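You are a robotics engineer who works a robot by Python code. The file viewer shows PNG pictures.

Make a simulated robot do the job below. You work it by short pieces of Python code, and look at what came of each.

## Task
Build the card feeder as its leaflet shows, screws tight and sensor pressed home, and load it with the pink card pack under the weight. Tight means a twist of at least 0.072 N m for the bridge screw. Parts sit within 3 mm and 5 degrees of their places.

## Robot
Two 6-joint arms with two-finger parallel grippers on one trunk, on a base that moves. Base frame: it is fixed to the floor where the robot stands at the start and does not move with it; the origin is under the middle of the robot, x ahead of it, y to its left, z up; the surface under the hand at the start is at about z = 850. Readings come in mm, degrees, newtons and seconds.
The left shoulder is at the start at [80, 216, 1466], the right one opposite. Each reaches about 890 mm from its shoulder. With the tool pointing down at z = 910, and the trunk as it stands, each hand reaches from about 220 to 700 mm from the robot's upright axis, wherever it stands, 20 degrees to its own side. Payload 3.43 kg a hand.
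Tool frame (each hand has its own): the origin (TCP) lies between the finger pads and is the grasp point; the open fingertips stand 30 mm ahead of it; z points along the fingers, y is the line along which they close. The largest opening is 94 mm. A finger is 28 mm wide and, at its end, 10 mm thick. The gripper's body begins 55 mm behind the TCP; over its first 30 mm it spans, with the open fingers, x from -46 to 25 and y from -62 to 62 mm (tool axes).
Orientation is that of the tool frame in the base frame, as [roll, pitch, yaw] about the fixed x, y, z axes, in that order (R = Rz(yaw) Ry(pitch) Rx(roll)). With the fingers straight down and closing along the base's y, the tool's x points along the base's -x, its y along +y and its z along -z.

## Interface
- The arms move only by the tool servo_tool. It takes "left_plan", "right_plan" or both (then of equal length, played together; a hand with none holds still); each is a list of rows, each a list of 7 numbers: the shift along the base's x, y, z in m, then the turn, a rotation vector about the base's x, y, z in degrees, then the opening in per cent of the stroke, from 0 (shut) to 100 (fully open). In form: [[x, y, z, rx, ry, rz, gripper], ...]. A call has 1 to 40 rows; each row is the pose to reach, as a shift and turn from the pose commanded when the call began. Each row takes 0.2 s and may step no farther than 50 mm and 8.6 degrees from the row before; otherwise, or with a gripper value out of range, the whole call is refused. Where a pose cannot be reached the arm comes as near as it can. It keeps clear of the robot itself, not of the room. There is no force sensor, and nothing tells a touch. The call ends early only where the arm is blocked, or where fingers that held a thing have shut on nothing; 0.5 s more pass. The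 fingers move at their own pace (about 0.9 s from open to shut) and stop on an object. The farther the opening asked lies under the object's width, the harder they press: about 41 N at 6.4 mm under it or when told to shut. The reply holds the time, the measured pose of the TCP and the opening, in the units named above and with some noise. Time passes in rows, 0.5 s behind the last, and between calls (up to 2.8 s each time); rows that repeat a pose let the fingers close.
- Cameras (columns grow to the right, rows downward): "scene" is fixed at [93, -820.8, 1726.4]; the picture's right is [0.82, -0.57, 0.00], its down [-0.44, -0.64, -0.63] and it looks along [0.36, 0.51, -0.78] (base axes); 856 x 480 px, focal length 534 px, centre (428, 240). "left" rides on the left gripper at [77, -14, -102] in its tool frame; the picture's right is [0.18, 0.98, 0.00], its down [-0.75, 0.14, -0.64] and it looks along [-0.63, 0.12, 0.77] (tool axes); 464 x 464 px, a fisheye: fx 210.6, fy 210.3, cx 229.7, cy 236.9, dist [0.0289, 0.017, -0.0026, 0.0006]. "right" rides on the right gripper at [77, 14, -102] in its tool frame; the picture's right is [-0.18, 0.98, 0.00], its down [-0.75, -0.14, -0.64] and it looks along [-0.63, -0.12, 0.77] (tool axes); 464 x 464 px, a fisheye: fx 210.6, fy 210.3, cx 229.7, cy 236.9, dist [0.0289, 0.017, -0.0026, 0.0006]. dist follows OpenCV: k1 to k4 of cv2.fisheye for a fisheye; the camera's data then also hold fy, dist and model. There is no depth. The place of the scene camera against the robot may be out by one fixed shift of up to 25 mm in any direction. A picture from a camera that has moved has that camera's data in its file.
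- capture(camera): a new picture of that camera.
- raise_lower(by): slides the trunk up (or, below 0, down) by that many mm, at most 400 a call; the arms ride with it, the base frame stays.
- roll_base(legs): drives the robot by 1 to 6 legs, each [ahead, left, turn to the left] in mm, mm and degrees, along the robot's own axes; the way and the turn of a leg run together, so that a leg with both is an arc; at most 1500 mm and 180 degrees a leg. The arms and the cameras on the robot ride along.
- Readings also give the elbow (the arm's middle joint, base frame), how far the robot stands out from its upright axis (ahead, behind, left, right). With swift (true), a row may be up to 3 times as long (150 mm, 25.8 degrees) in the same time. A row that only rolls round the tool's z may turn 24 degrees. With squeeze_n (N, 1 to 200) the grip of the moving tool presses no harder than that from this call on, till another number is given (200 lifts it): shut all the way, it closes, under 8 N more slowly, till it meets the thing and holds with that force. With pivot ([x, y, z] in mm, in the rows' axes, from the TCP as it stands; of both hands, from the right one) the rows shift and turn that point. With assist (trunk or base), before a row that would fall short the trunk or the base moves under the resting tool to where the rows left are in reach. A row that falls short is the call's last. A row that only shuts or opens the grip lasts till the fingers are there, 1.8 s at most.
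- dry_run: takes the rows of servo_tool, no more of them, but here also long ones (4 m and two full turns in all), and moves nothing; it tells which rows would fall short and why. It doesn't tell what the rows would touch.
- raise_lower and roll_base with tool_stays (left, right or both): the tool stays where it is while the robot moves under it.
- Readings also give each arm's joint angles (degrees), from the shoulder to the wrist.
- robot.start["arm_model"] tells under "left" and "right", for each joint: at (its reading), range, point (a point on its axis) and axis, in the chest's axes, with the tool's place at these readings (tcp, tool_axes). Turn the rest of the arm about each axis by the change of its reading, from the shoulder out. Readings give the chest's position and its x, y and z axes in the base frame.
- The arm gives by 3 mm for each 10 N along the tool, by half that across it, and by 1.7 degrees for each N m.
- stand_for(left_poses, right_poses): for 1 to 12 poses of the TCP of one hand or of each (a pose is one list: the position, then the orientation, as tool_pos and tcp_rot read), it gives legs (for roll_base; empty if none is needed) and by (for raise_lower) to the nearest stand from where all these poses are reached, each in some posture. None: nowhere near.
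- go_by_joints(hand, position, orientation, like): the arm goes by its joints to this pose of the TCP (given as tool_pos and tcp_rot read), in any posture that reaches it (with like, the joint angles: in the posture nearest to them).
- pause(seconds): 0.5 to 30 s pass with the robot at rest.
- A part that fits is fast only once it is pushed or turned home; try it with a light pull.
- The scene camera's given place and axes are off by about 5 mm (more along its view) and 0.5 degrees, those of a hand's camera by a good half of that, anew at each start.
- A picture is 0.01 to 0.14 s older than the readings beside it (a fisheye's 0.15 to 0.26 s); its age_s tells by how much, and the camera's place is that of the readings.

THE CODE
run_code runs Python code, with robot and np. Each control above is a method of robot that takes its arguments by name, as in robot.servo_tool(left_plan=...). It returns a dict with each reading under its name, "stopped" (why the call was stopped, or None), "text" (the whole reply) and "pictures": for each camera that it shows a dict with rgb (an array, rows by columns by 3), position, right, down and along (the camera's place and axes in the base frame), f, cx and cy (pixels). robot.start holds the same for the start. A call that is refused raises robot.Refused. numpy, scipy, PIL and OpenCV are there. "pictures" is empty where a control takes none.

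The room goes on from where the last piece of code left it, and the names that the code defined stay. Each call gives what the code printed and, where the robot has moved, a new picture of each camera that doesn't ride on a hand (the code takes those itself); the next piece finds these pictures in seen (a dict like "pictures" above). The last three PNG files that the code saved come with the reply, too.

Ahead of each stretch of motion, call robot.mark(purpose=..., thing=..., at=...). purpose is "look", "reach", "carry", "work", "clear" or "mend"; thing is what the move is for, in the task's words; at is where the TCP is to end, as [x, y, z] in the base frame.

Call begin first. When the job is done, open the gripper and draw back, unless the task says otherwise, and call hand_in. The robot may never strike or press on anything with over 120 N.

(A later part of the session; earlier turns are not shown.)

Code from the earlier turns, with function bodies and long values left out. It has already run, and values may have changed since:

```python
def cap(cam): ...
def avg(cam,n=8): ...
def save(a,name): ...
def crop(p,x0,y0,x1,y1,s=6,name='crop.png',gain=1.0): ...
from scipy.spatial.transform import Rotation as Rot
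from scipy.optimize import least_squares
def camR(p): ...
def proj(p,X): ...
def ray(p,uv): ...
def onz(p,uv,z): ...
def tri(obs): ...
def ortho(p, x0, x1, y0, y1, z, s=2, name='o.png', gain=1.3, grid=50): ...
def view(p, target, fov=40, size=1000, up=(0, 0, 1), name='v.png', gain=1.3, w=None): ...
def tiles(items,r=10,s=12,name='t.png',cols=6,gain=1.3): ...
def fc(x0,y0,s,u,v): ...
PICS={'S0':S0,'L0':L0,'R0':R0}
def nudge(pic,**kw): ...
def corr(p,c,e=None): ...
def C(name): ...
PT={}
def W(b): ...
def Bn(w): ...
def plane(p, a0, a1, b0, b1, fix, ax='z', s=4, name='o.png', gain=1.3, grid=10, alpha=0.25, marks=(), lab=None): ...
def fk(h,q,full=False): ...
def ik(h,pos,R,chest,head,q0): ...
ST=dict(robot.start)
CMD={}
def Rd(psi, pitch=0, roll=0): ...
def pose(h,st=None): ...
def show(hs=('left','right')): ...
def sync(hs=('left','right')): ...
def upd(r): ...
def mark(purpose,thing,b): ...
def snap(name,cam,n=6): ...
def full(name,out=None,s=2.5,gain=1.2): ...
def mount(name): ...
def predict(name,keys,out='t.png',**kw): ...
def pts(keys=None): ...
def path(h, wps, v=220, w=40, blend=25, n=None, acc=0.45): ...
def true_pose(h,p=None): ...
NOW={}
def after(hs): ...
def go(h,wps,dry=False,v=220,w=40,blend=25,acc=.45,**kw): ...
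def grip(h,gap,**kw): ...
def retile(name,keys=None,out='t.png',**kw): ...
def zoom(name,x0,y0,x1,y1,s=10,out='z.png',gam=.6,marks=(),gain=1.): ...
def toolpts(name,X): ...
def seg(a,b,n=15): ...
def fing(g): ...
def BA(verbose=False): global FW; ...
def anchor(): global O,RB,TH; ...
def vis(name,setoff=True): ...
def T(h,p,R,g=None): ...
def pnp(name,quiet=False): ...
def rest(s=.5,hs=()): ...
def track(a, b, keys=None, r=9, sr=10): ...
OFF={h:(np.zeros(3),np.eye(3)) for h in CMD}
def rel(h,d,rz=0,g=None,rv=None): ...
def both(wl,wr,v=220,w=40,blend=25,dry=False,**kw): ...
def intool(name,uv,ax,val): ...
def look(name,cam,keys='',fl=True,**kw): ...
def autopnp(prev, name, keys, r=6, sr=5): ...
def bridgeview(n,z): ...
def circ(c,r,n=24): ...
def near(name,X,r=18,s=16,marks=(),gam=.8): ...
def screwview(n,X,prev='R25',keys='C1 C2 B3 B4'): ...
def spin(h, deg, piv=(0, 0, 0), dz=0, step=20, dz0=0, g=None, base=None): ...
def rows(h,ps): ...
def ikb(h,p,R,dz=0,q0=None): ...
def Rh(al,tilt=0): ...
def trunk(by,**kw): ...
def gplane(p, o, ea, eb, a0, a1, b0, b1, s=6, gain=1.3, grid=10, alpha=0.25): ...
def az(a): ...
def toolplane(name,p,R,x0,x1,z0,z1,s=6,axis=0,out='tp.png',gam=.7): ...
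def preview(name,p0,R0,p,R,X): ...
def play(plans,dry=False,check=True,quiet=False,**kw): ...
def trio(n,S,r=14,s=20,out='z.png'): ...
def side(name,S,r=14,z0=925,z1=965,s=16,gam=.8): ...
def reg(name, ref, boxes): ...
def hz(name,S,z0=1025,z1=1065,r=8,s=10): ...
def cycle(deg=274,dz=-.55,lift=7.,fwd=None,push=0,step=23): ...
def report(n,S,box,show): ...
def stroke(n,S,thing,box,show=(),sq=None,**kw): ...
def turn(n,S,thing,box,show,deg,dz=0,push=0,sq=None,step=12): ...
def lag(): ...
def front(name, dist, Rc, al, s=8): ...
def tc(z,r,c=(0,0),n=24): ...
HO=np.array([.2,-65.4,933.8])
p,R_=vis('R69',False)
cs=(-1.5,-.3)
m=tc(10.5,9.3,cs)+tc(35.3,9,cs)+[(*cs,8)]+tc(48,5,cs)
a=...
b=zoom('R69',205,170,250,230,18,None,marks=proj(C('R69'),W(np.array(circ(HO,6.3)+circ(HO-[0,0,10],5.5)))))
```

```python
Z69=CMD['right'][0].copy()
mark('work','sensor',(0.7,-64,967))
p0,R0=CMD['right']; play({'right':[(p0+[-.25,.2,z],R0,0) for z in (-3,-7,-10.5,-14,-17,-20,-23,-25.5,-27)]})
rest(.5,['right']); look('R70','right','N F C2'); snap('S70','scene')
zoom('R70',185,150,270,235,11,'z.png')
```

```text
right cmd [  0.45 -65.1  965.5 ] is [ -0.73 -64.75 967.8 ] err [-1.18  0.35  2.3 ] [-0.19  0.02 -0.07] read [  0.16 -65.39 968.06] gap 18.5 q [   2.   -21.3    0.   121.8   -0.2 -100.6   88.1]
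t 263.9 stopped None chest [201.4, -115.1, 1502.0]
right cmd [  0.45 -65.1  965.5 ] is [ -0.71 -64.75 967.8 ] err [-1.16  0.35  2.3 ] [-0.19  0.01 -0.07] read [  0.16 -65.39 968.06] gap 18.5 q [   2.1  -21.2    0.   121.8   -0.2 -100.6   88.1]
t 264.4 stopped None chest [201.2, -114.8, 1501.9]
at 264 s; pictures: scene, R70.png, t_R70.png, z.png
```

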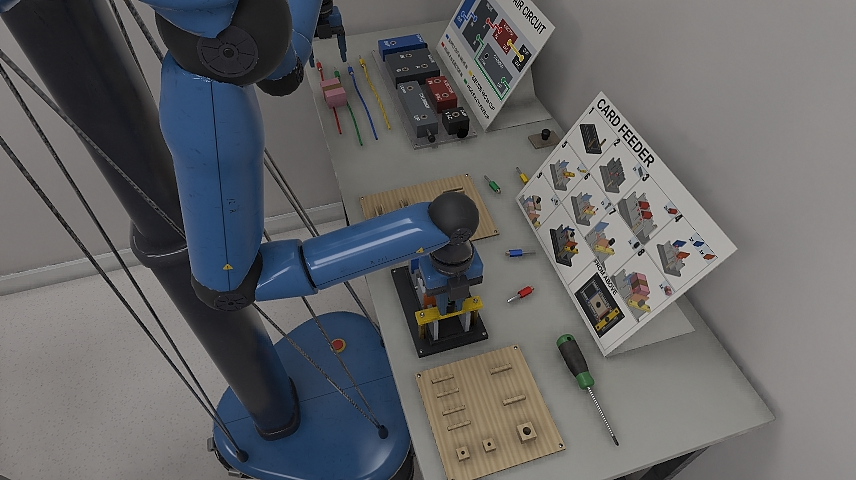

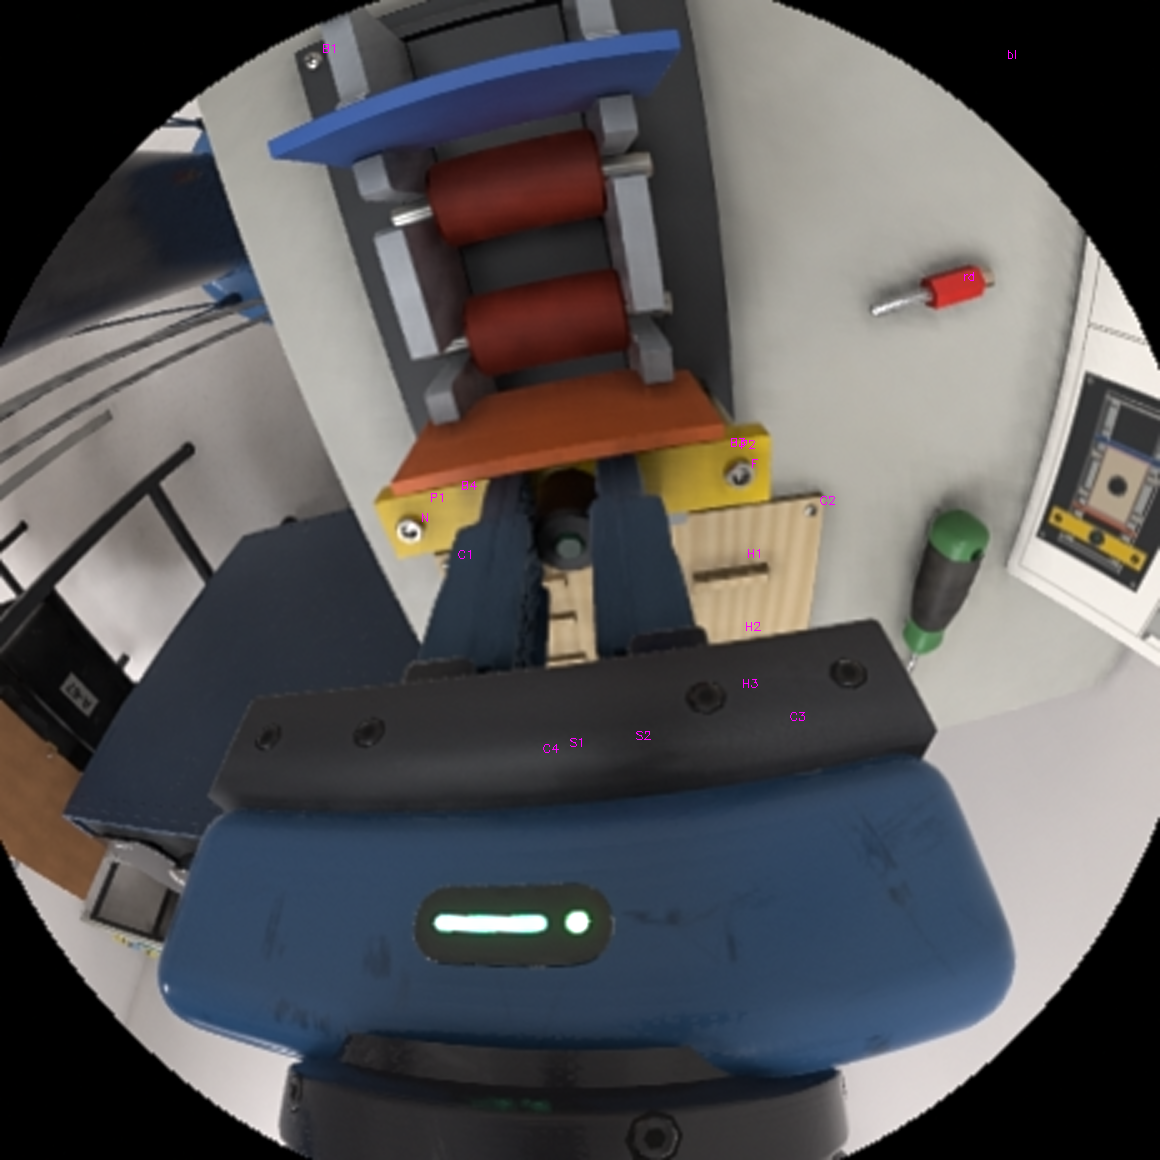

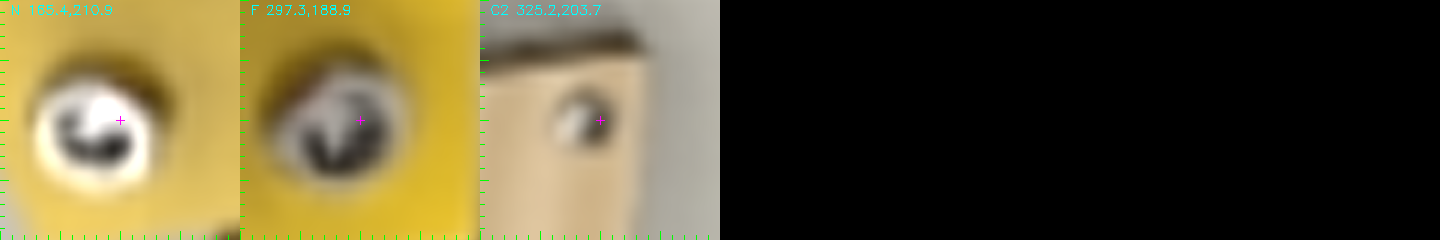

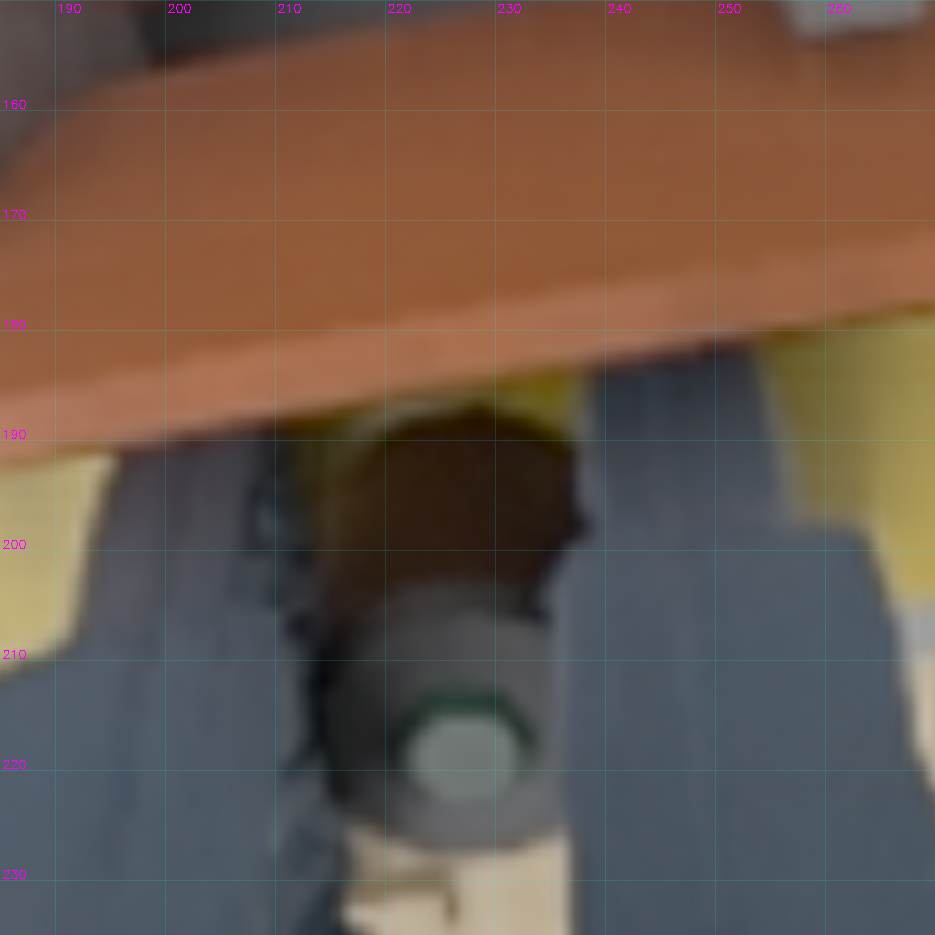

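```python
def handz(name,prev='R69'):
    autopnp(prev,name,'N F B1 C2',r=7); p,R_=vis(name,False); return p
handz('R70')
mark('work','sensor',(0.5,-64,967))
p0,R0=CMD['right']; play({'right':[(p0+[0,0,z],R0,0) for z in (-2.5,-5,-7)]})
rest(.5,['right']); look('R71','right',fl=False); snap('S71','scene'); handz('R71','R70')
save(np.hstack([zoom(k,200,175,255,235,11,None) for k in ('R69','R70','R71')]),'z.png')
```

```text
N(0.0,0.1) F(-0.1,-0.2) B1(0.1,-0.1) C2(0.2,0.2)
R70 seen tcp [  0.64 -64.72 967.72] psi 89.93 lean [ 0.11 -0.22] tip [  0.7  -64.83 937.72] | vs reading [ 1.36  0.03 -0.08] [-0.03 -0.12 -0.01]
right cmd [  0.45 -65.1  958.5 ] is [ -0.78 -64.67 967.81] err [-1.23  0.43  9.31] [-0.22 -0.1  -0.08] read [  0.06 -65.42 967.96] gap 18.5 q [   2.2  -21.1    0.   121.6   -0.2 -100.5   88. ]
t 265.2 stopped None chest [198.9, -112.6, 1502.2]
right cmd [  0.45 -65.1  958.5 ] is [ -0.75 -64.67 967.81] err [-1.2   0.43  9.31] [-0.22 -0.11 -0.07] read [  0.06 -65.42 967.96] gap 18.5 q [   2.2  -21.2    0.   121.7   -0.2 -100.5   88. ]
t 265.7 stopped None chest [199.1, -112.7, 1502.0]
N(0.1,0.1) F(-0.1,-0.1) B1(0.1,-0.1) C2(0.1,0.2)
R71 seen tcp [  0.6  -64.69 967.64] psi 89.91 lean [ 0.22 -0.24] tip [  0.71 -64.81 937.64] | vs reading [ 1.35 -0.01 -0.17] [-0.02 -0.1  -0.02]
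at 266 s; pictures: scene, z.png
```

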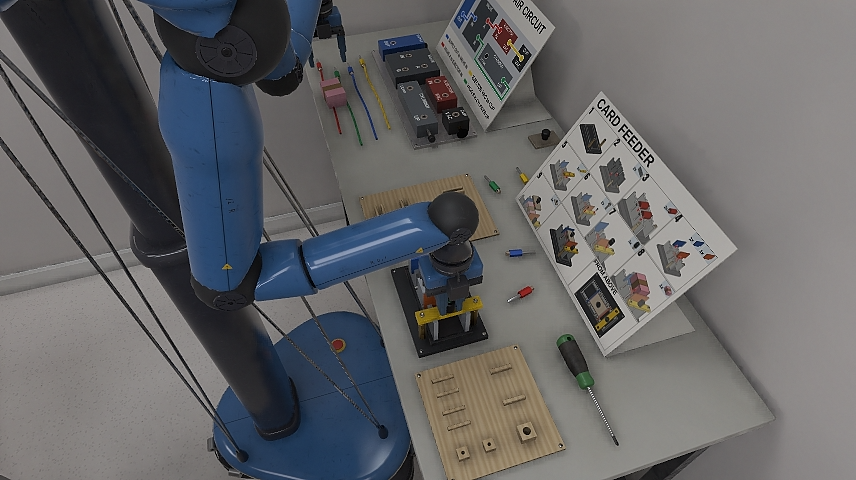

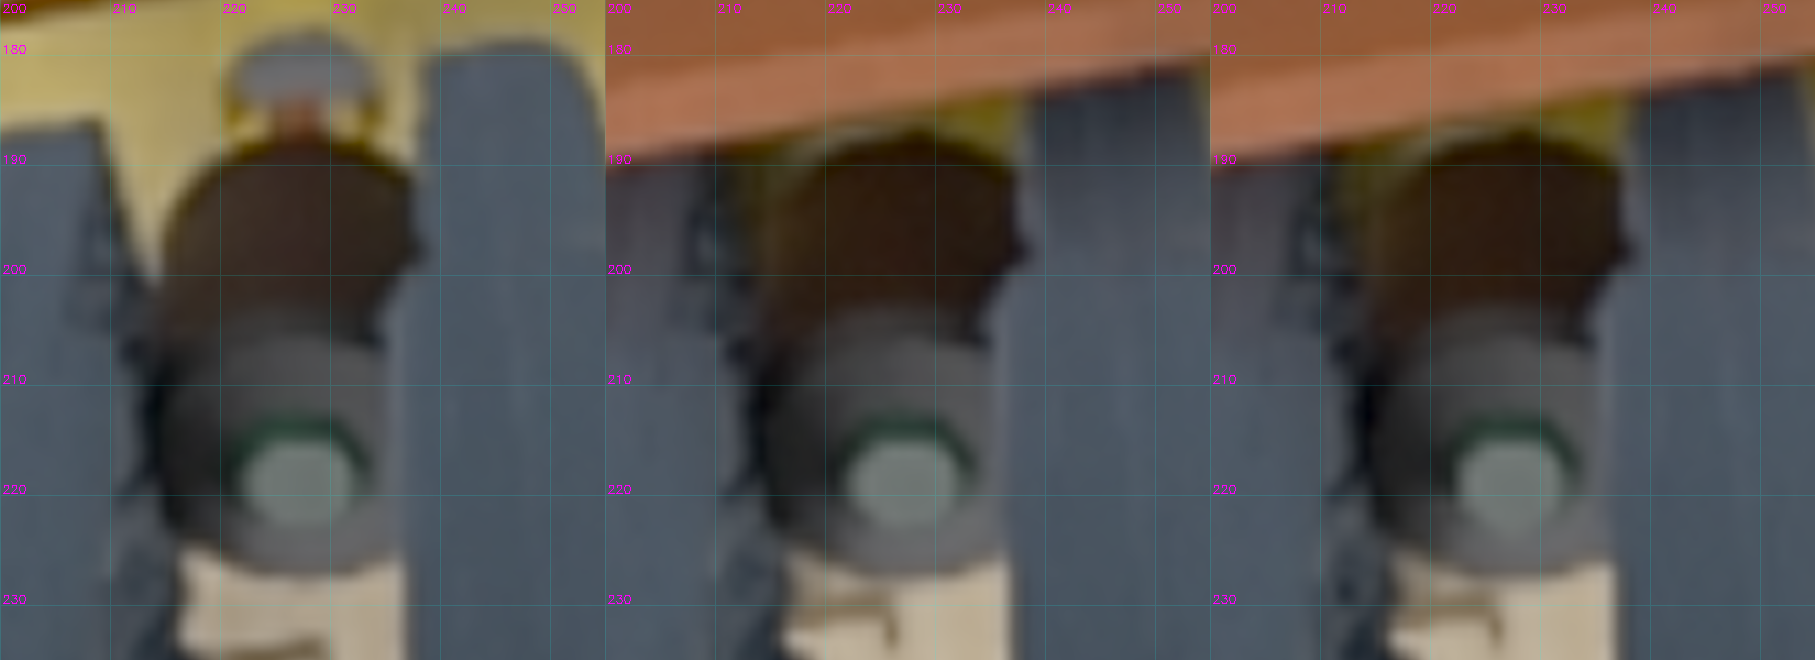

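```python
mark('work','sensor',(0.5,-64,969))
p0,R0=CMD['right']; play({'right':[(p0+[0,0,z],R0,0) for z in (4.5,8.5,10.4)]})
rest(.5,['right']); look('R72','right',fl=False); snap('S72','scene'); handz('R72','R70')
save(np.hstack([zoom(k,200,175,255,235,11,None) for k in ('R70','R71','R72')]),'z.png')
```

```text
right cmd [  0.45 -65.1  968.9 ] is [ -0.72 -64.77 967.75] err [-1.17  0.33 -1.15] [-0.14  0.05 -0.05] read [  0.19 -65.49 967.96] gap 18.5 q [   2.1  -21.3    0.   122.    -0.2 -100.7   88.1]
t 266.6 stopped None chest [201.7, -114.7, 1500.9]
right cmd [  0.45 -65.1  968.9 ] is [ -0.72 -64.74 967.82] err [-1.17  0.36 -1.08] [-0.12  0.04 -0.06] read [  0.19 -65.49 967.96] gap 18.5 q [   2.1  -21.3    0.   121.9   -0.1 -100.7   88. ]
t 267.1 stopped None chest [201.6, -114.5, 1501.1]
N(0.1,0.1) F(-0.1,-0.1) B1(0.1,-0.0) C2(0.2,0.1)
R72 seen tcp [  0.69 -64.87 967.67] psi 89.94 lean [ 0.08 -0.16] tip [  0.73 -64.96 937.67] | vs reading [ 1.41 -0.14 -0.15] [-0.04 -0.12  0.  ]
at 267 s; pictures: scene, z.png
```

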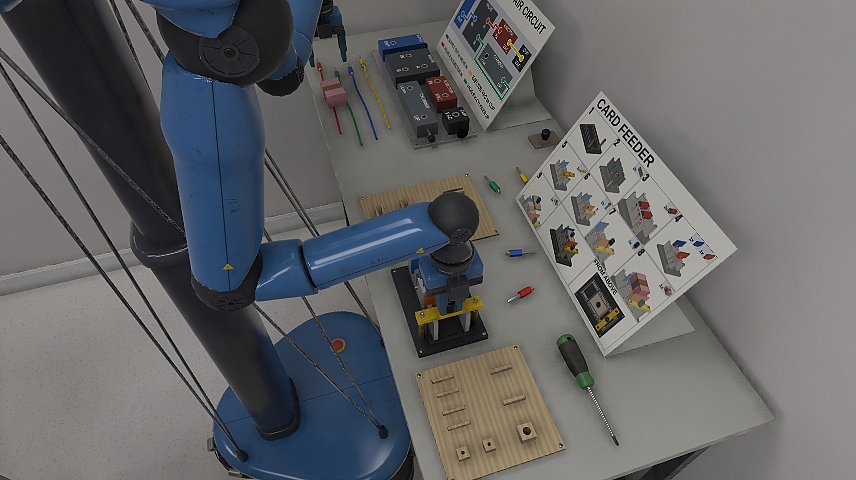

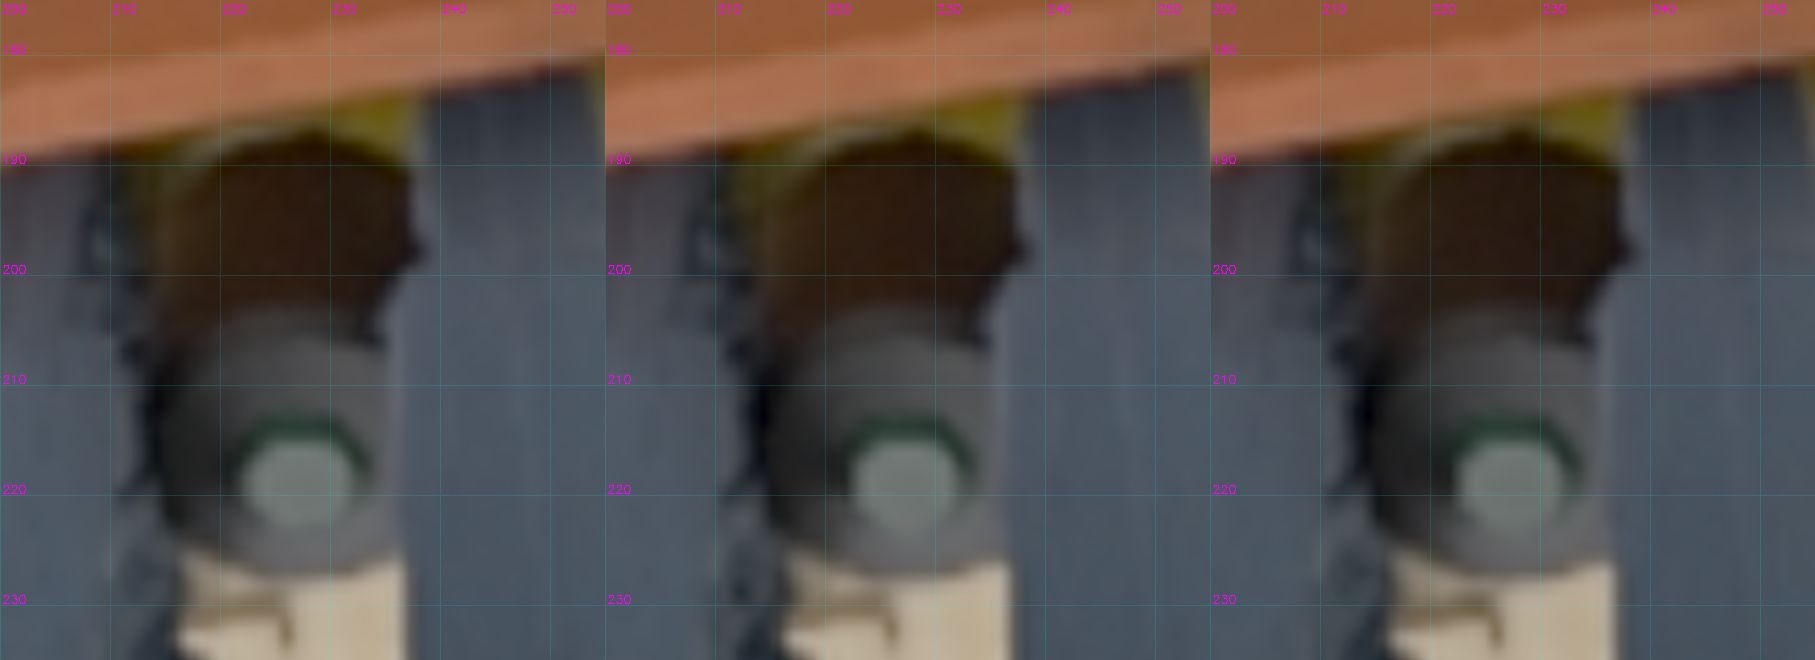

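```python
a=zoom('L66',195,100,275,200,11,None,gam=.9); b=zoom('L65',325,135,405,235,11,None,gam=.9); save(np.hstack([a,b]),'z.png')
save(np.hstack([plane(C('R72'),-55,55,-55,55,z,s=8,name=None,gain=-.7) for z in (959.5,928.5)]),'o.png')
zoom('S65',310,70,360,120,18,'z2.png',gam=.8)
```

```text
at 267 s; pictures: z.png, o.png, z2.png
```

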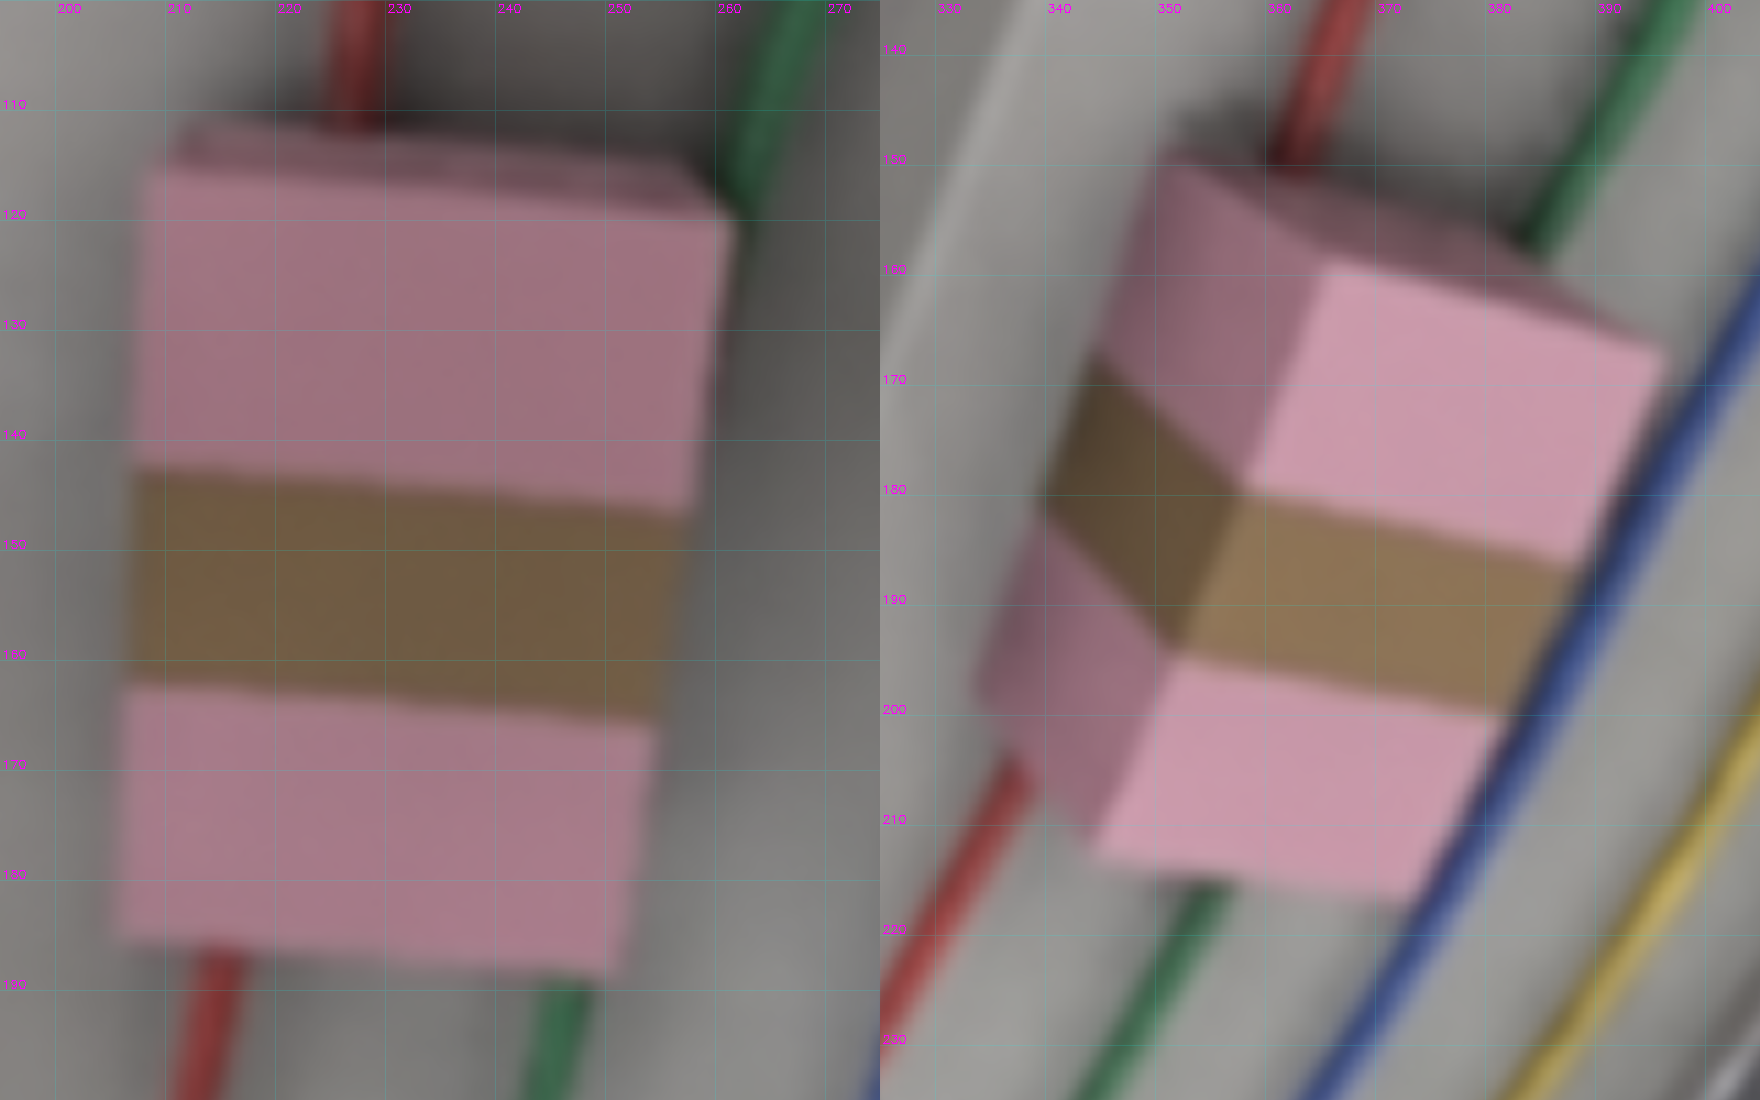

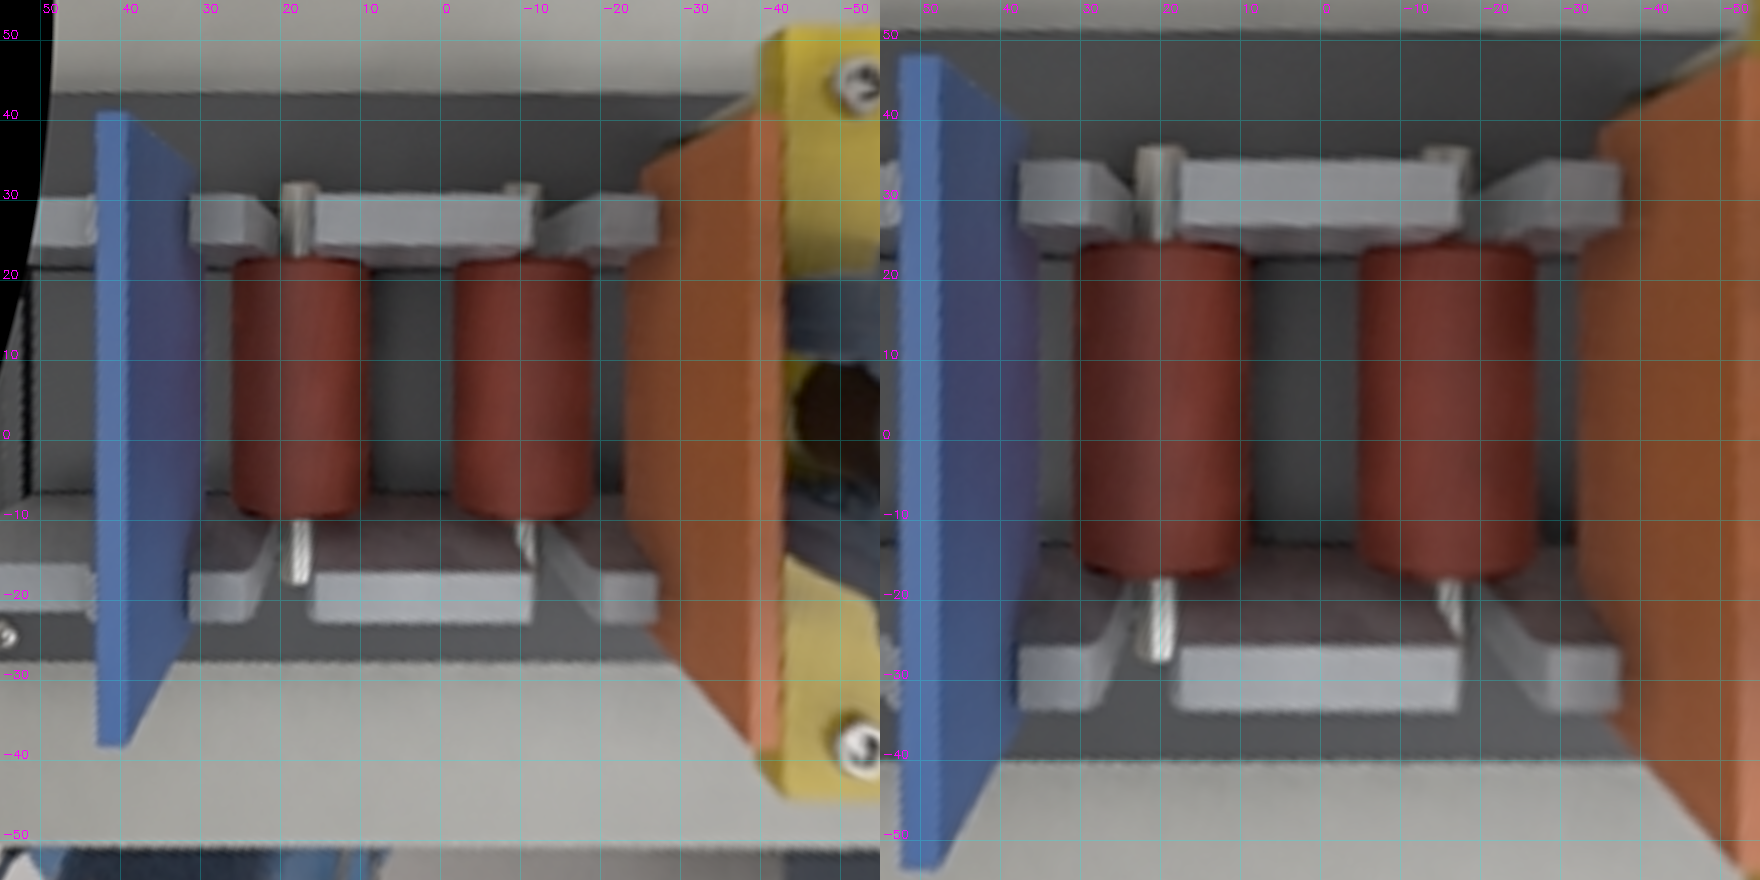

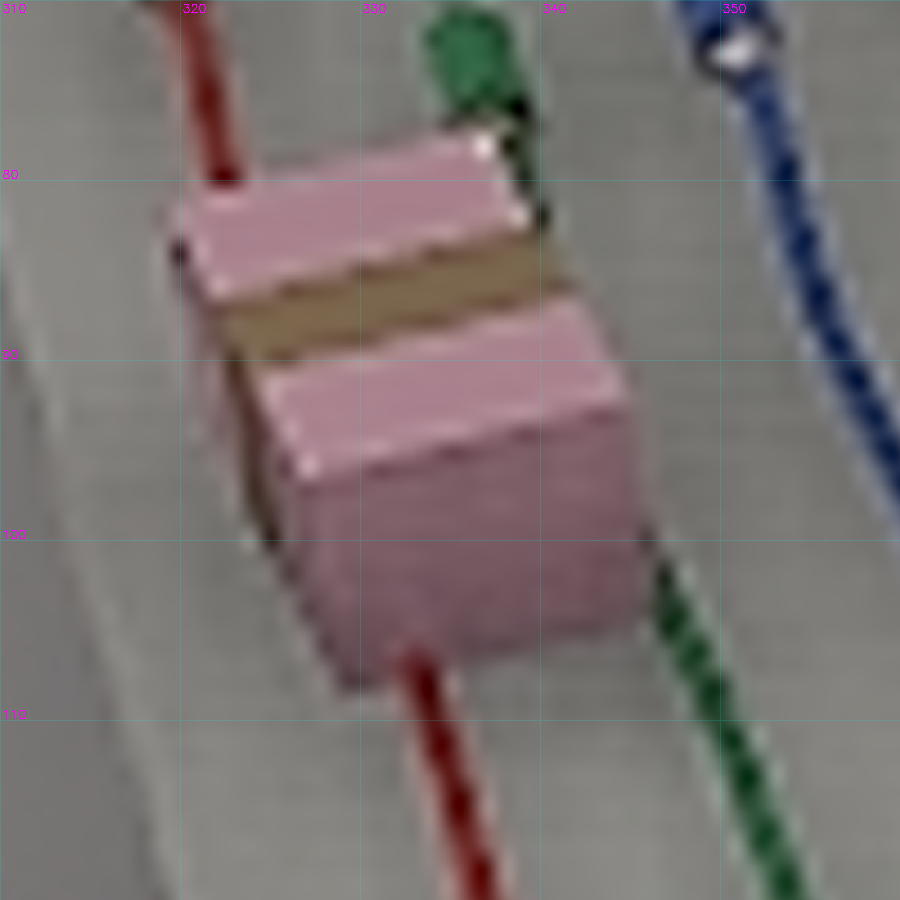

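```python
f66=lambda x,y:(195+x/11,100+y/11); f65=lambda x,y:(325+(x-880)/11,135+y/11); fS=lambda x,y:(310+x/18,70+y/18)
OBS=[('L66',(-1,1,1),f66(144,168)),('L66',(1,1,1),f66(741,214)),('L66',(1,-1,1),f66(624,978)),('L66',(-1,-1,1),f66(112,942)),('L66',(-1,1,0),f66(188,120)),('L66',(1,1,0),f66(682,158)),
('L65',(-1,1,1),f65(1322,256)),('L65',(1,1,1),f65(1671,353)),('L65',(1,-1,1),f65(1410,907)),('L65',(-1,-1,1),f65(1092,860)),('L65',(-1,1,0),f65(1160,140)),('L65',(-1,-1,0),f65(965,702)),
('S65',(-1,1,1),fS(162,202)),('S65',(1,1,1),fS(487,124)),('S65',(1,-1,1),fS(636,397)),('S65',(-1,-1,1),fS(306,484)),('S65',(-1,-1,0),fS(345,696)),('S65',(1,-1,0),fS(658,610))]
def boxpt(x,s): return np.r_[x[:2],0]+Rot.from_euler('z',x[2],degrees=True).apply([s[0]*x[3]/2,s[1]*x[4]/2,0])+[0,0,x[5] if s[2] else x[6]]
def res(x):
    cs={'L66':C('L66'),'L65':corr(PICS['L65'],'left',np.r_[x[7:10],0,0,0]),'S65':corr(PICS['S65'],'scene',np.r_[x[10:13],0,0,0])}
    return np.r_[np.concatenate([(proj(cs[n],W(boxpt(x,s)))-uv)/.3 for n,s,uv in OBS]),x[7:13]/1.]
r=least_squares(res,[-65,722,4,48,76,900,850,0,0,0,0,0,0]); PK=r.x; print(PK,np.round(r.fun*.3,1))
print(NOW['left'],CMD['left'][0],true_pose('left',PICS['L66'])[0])
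save(np.hstack([near(k,(412,385,865),r_,int(300/r_)) for k,r_ in (('S65',20),('R39',15),('L38',20))]),'z.png')
```

```text
[-66.33 727.37   6.06  51.46  77.23 888.85 850.23   0.52  -0.37   0.05  -0.24   0.1   -0.07] [ 0.1 -0.3 -0.4  0.2 -0.   0.1  0.4 -0.  -0.5 -0.2  0.4  0.3  0.5  0.  -0.2 -0.1  0.1 -0.2 -0.4  0.2 -0.1  0.2  0.2 -0.3 -0.1  0.1 -0.2  0.1 -0.   0.  -0.1
 -0.2 -0.2 -0.   0.5  0.1  0.2 -0.1  0.  -0.1  0.  -0. ]
(array([ -68.11,  721.44, 1000.53]), array([[ 0.,  1., -0.],
       [ 1., -0.,  0.],
       [ 0., -0., -1.]])) [ -66.  722. 1000.] [ -67.4   720.84 1000.09]
at 267 s; pictures: z.png
```

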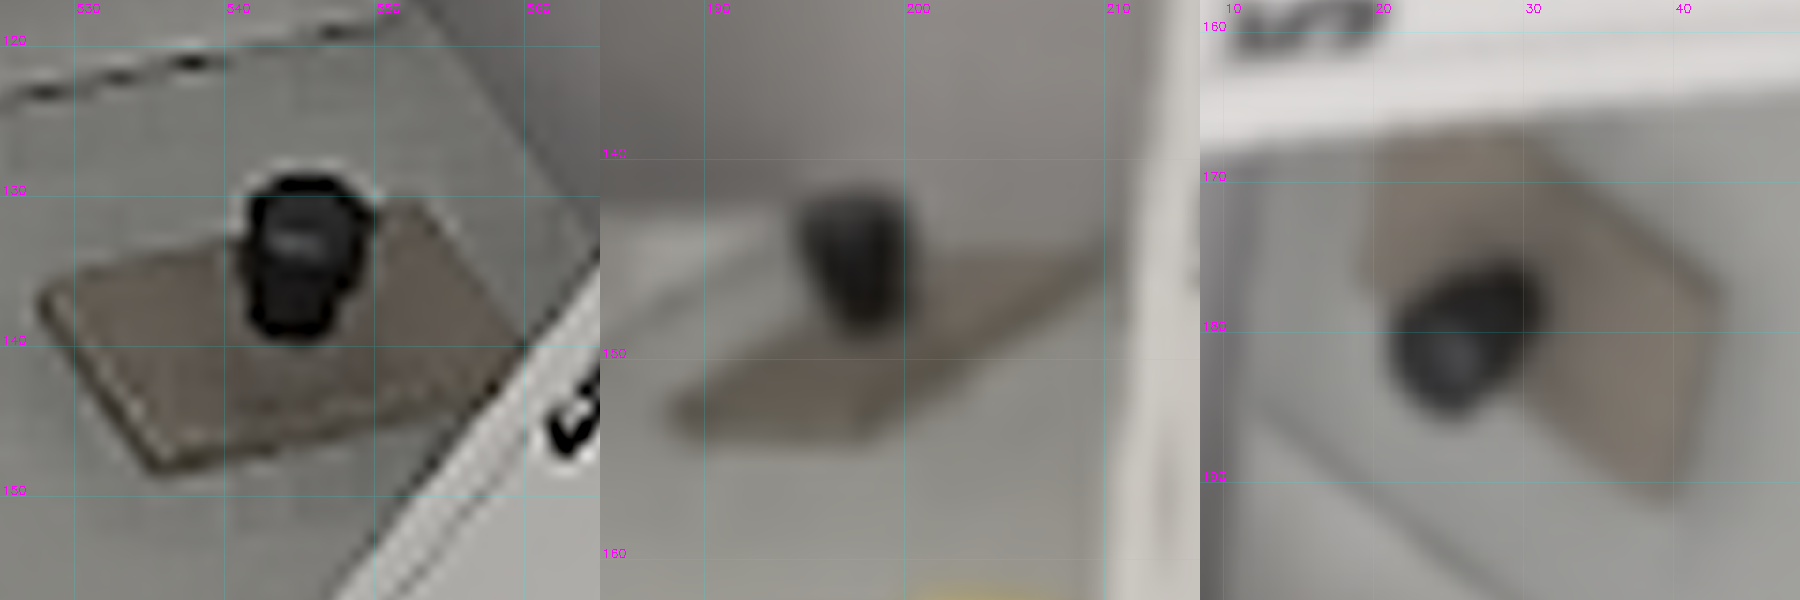

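```python
mark('clear','sensor',(0.5,-64,969))
grip('right',40)
look('R73','right',fl=False); handz('R73','R70')
OFF['left']=(np.array([-1.4,-1.1,.1]),np.eye(3))
mark('reach','pink card pack',(PK[0],PK[1],905.5))
both([T('left',(PK[0],PK[1],945),Rd(90+PK[2])),T('left',(PK[0],PK[1],905.5),Rd(90+PK[2]))],[rel('right',(0,-3,42)),((-130,-300,1000),None,None)],v=230,blend=12)
rest(.5,['left']); look('L74','left'); snap('S74','scene')
m=[(sx*38.3,sy*25.5,z) for sx in(-1,1) for sy in (-1,-.5,0,.5,1) for z in (16.7,55.3)]
zoom('L74',165,130,300,275,8,'z.png',gam=.8,marks=proj(C('L74'),toolpts('L74',m)))
```

```text
right cmd [  0.45 -65.1  968.9 ] is [  0.23 -64.29 967.75] err [-0.22  0.81 -1.15] [-0.2   0.11  0.02] read [  1.26 -65.57 968.86] gap 40.5 q [   2.1  -21.3    0.   122.1   -0.1 -100.8   88. ]
t 267.9 stopped None chest [201.4, -114.3, 1501.2]
N(0.1,0.2) F(-0.2,0.1) B1(0.0,-0.2) C2(0.2,0.2)
R73 seen tcp [  0.92 -64.82 968.72] psi 89.96 lean [-0.03 -0.23] tip [  0.9  -64.94 938.72] | vs reading [ 0.68 -0.53  0.97] [-0.03 -0.09 -0.07]
right hand would fall short: row 4, 5, 6, 7, 8, 9 (row 4: the arm would meet the robot's body; short by 17.0 mm and 0.0 degrees; no clear posture reaches the last pose from here; it does with the base 71.0 mm ahead and 71.0 to the left; it does with the tool turned by [5.0, 14.0, 0.0] degrees about the base axes; with assist the robot looks for a place from which the rows are in reach)
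Traceback (most recent call last):
  File "code129", line 6, in <module>
    both([T('left',(PK[0],PK[1],945),Rd(90+PK[2])),T('left',(PK[0],PK[1],905.5),Rd(90+PK[2]))],[rel('right',(0,-3,42)),((-130,-300,1000),None,None)],v=230,blend=12)
    ~~~~^^^^^^^^^^^^^^^^^^^^^^^^^^^^^^^^^^^^^^^^^^^^^^^^^^^^^^^^^^^^^^^^^^^^^^^^^^^^^^^^^^^^^^^^^^^^^^^^^^^^^^^^^^^^^^^^^^^^^^^^^^^^^^^^^^^^^^^^^^^^^^^^^^^^^^^^^^^^
  File "code32", line 4, in both
    return play({'left':path('left',wl,v,w,blend,n=n),'right':path('right',wr,v,w,blend,n=n)},dry,**kw)
  File "code84", line 7, in play
    if 'every row is in reach' not in r['text']: print(r['text']); raise RuntimeError('not in reach; nothing moved')
                                                                   ^^^^^^^^^^^^^^^^^^^^^^^^^^^^^^^^^^^^^^^^^^^^^^^^^
RuntimeError: not in reach; nothing moved
at 268 s; pictures: scene
```

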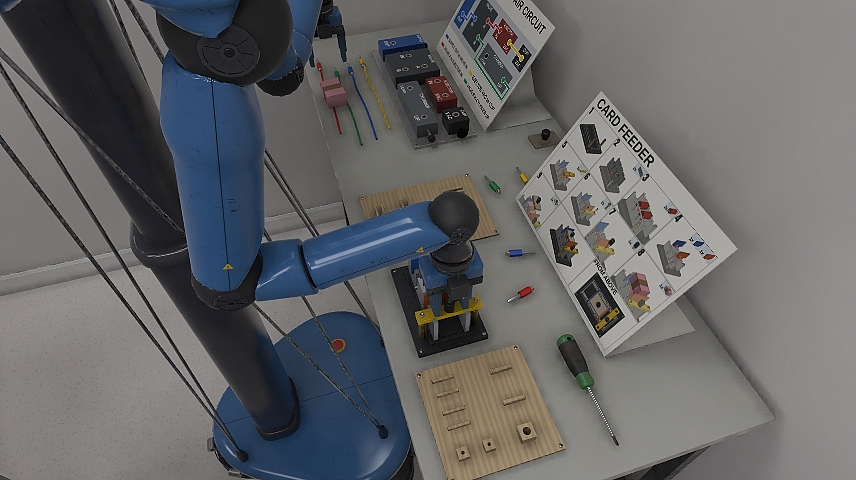

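```python
both([T('left',(PK[0],PK[1],945),Rd(90+PK[2])),T('left',(PK[0],PK[1],905.5),Rd(90+PK[2]))],[rel('right',(0,-3,42)),((25,-200,1008),None,None),((-70,-360,1000),None,None)],v=235,blend=25)
rest(.5,['left']); look('L74','left'); snap('S74','scene')
m=[(sx*38.3,sy*25.5,z) for sx in(-1,1) for sy in (-1,-.5,0,.5,1) for z in (16.7,55.3)]
zoom('L74',165,130,300,275,8,'z.png',gam=.8,marks=proj(C('L74'),toolpts('L74',m)))
```

```text
left cmd [-64.93 728.47 905.4 ] is [-66.31 727.92 905.23] err [-1.39 -0.54 -0.17] [-0.    0.13  0.06] read [-66.47 729.64 905.96] gap 72.2 q [  66.     5.1    0.    85.5    0.   -90.7 -150.1]
right cmd [ -70. -360. 1000.] is [ -71.8  -358.61  999.36] err [-1.8   1.39 -0.64] [-0.08  0.02  0.03] read [ -71.47 -358.79  998.46] gap 40.5 q [  63.8   -1.9    0.   110.4    0.  -108.4   26.3]
t 270.3 stopped None chest [200.8, -113.7, 1501.5]
left cmd [-64.93 728.47 905.4 ] is [-66.31 727.56 905.49] err [-1.38 -0.9   0.09] [0.02 0.14 0.05] read [-66.38 729.35 906.16] gap 72.2 q [  66.     5.1    0.    85.6    0.   -90.7 -150. ]
t 270.8 stopped None chest [200.7, -114.1, 1501.5]
at 271 s; pictures: scene, L74.png, z.png
```

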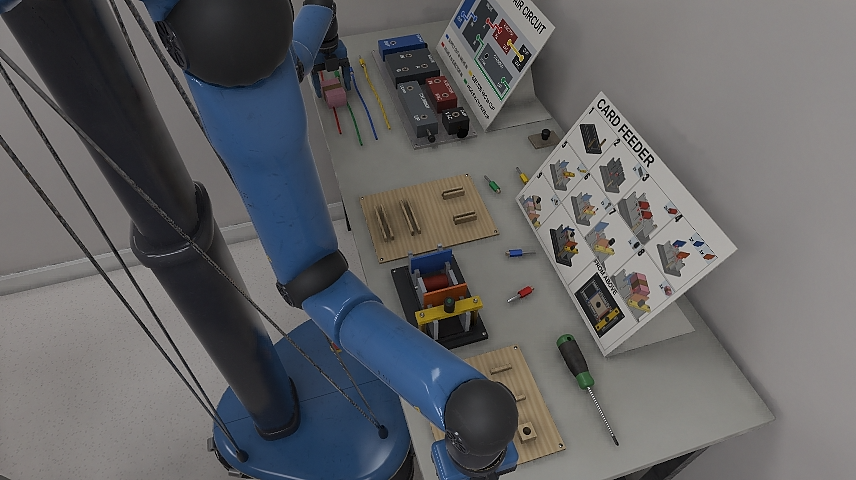

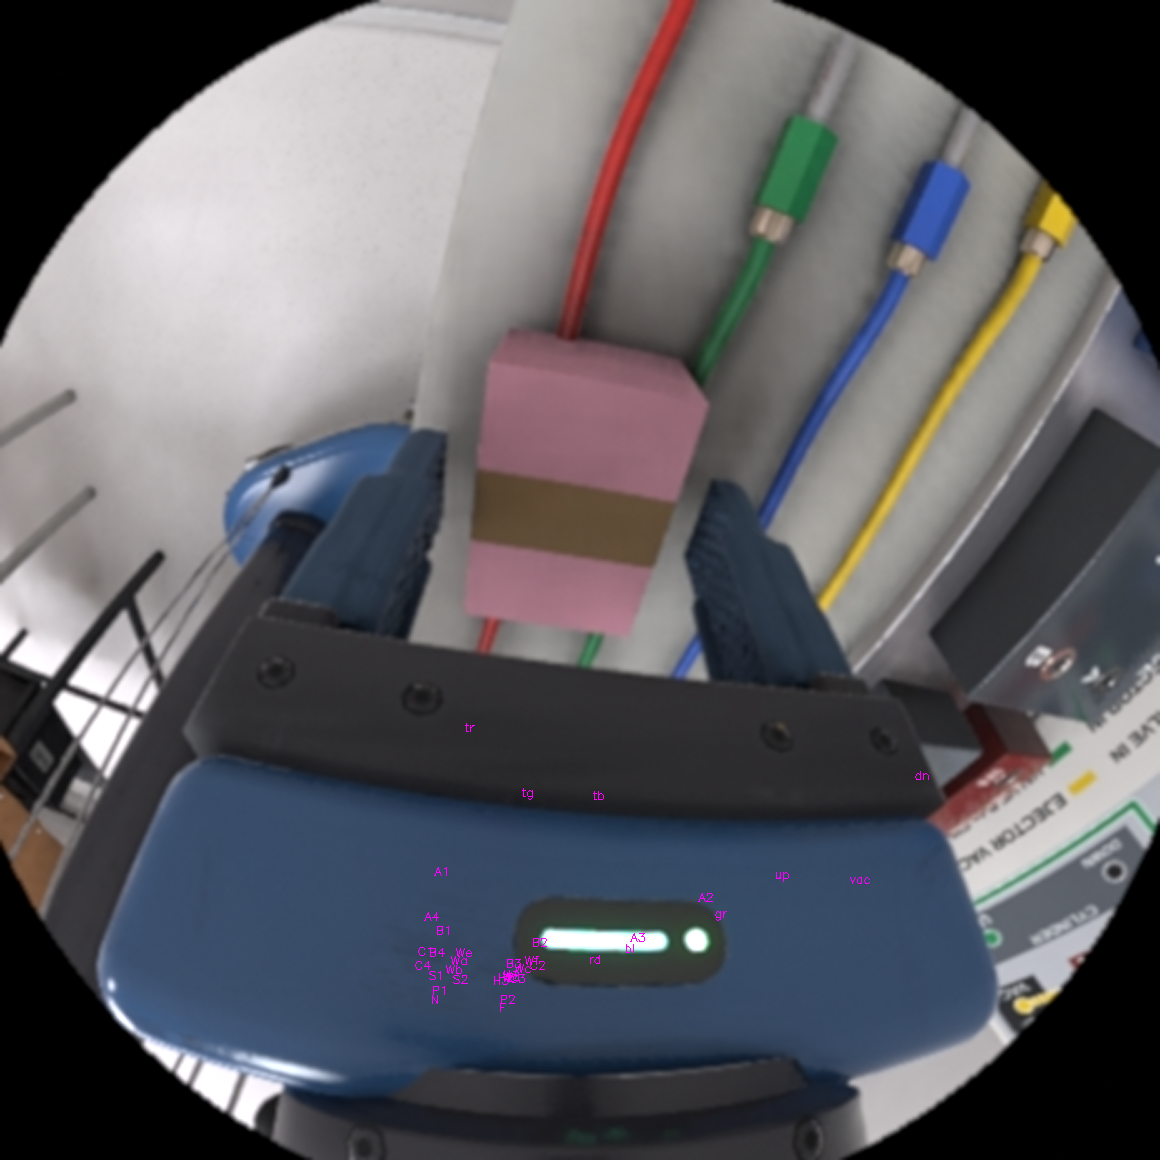

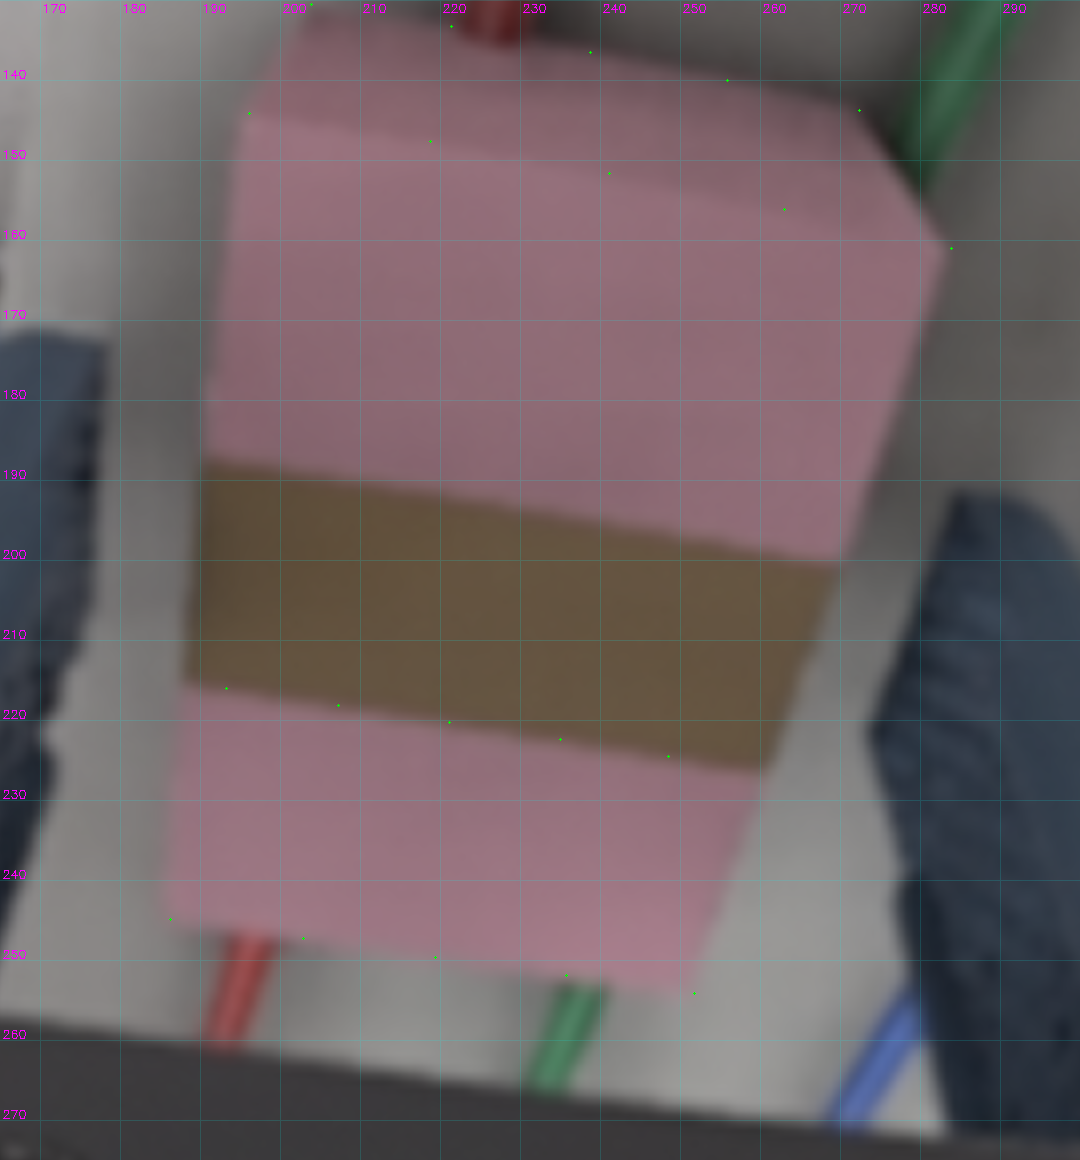

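```python
wp=[rel('left',(0,0,60)),((45,540,1015),Rd(94),None),((55,300,1028),Rd(92),None),T('left',(.4,70,1028),Rd(90)),T('left',(.4,.3,1027),Rd(90)),T('left',(.4,.3,1019.5),Rd(90))]
r=go('left',wp,dry=True)
assert 'every row' in r['text']
grip('left',0,squeeze_n=200)
assert 46<ST['left_finger_gap']<53
mark('carry','pink card pack',(.4,.3,1019.5))
go('left',wp,v=235,blend=40,acc=.6)
rest(.5,['left']); look('L75','left'); snap('S75','scene')
zoom('L75',150,100,315,275,7,'z.png',gam=.7,marks=proj(C('L75'),toolpts('L75',m)))
```

```text
left hand would fall short: row 21, 22 (row 21: the arm would meet the robot's body; short by 31.0 mm and 0.0 degrees; no clear posture reaches the last pose from here; it does with the base -71.0 mm ahead and 71.0 to the left; it does with the tool turned by [5.0, 14.0, 0.0] degrees about the base axes; with assist the robot looks for a place from which the rows are in reach)
Traceback (most recent call last):
  File "code131", line 3, in <module>
    assert 'every row' in r['text']
           ^^^^^^^^^^^^^^^^^^^^^^^^
AssertionError
at 271 s; pictures: scene
```

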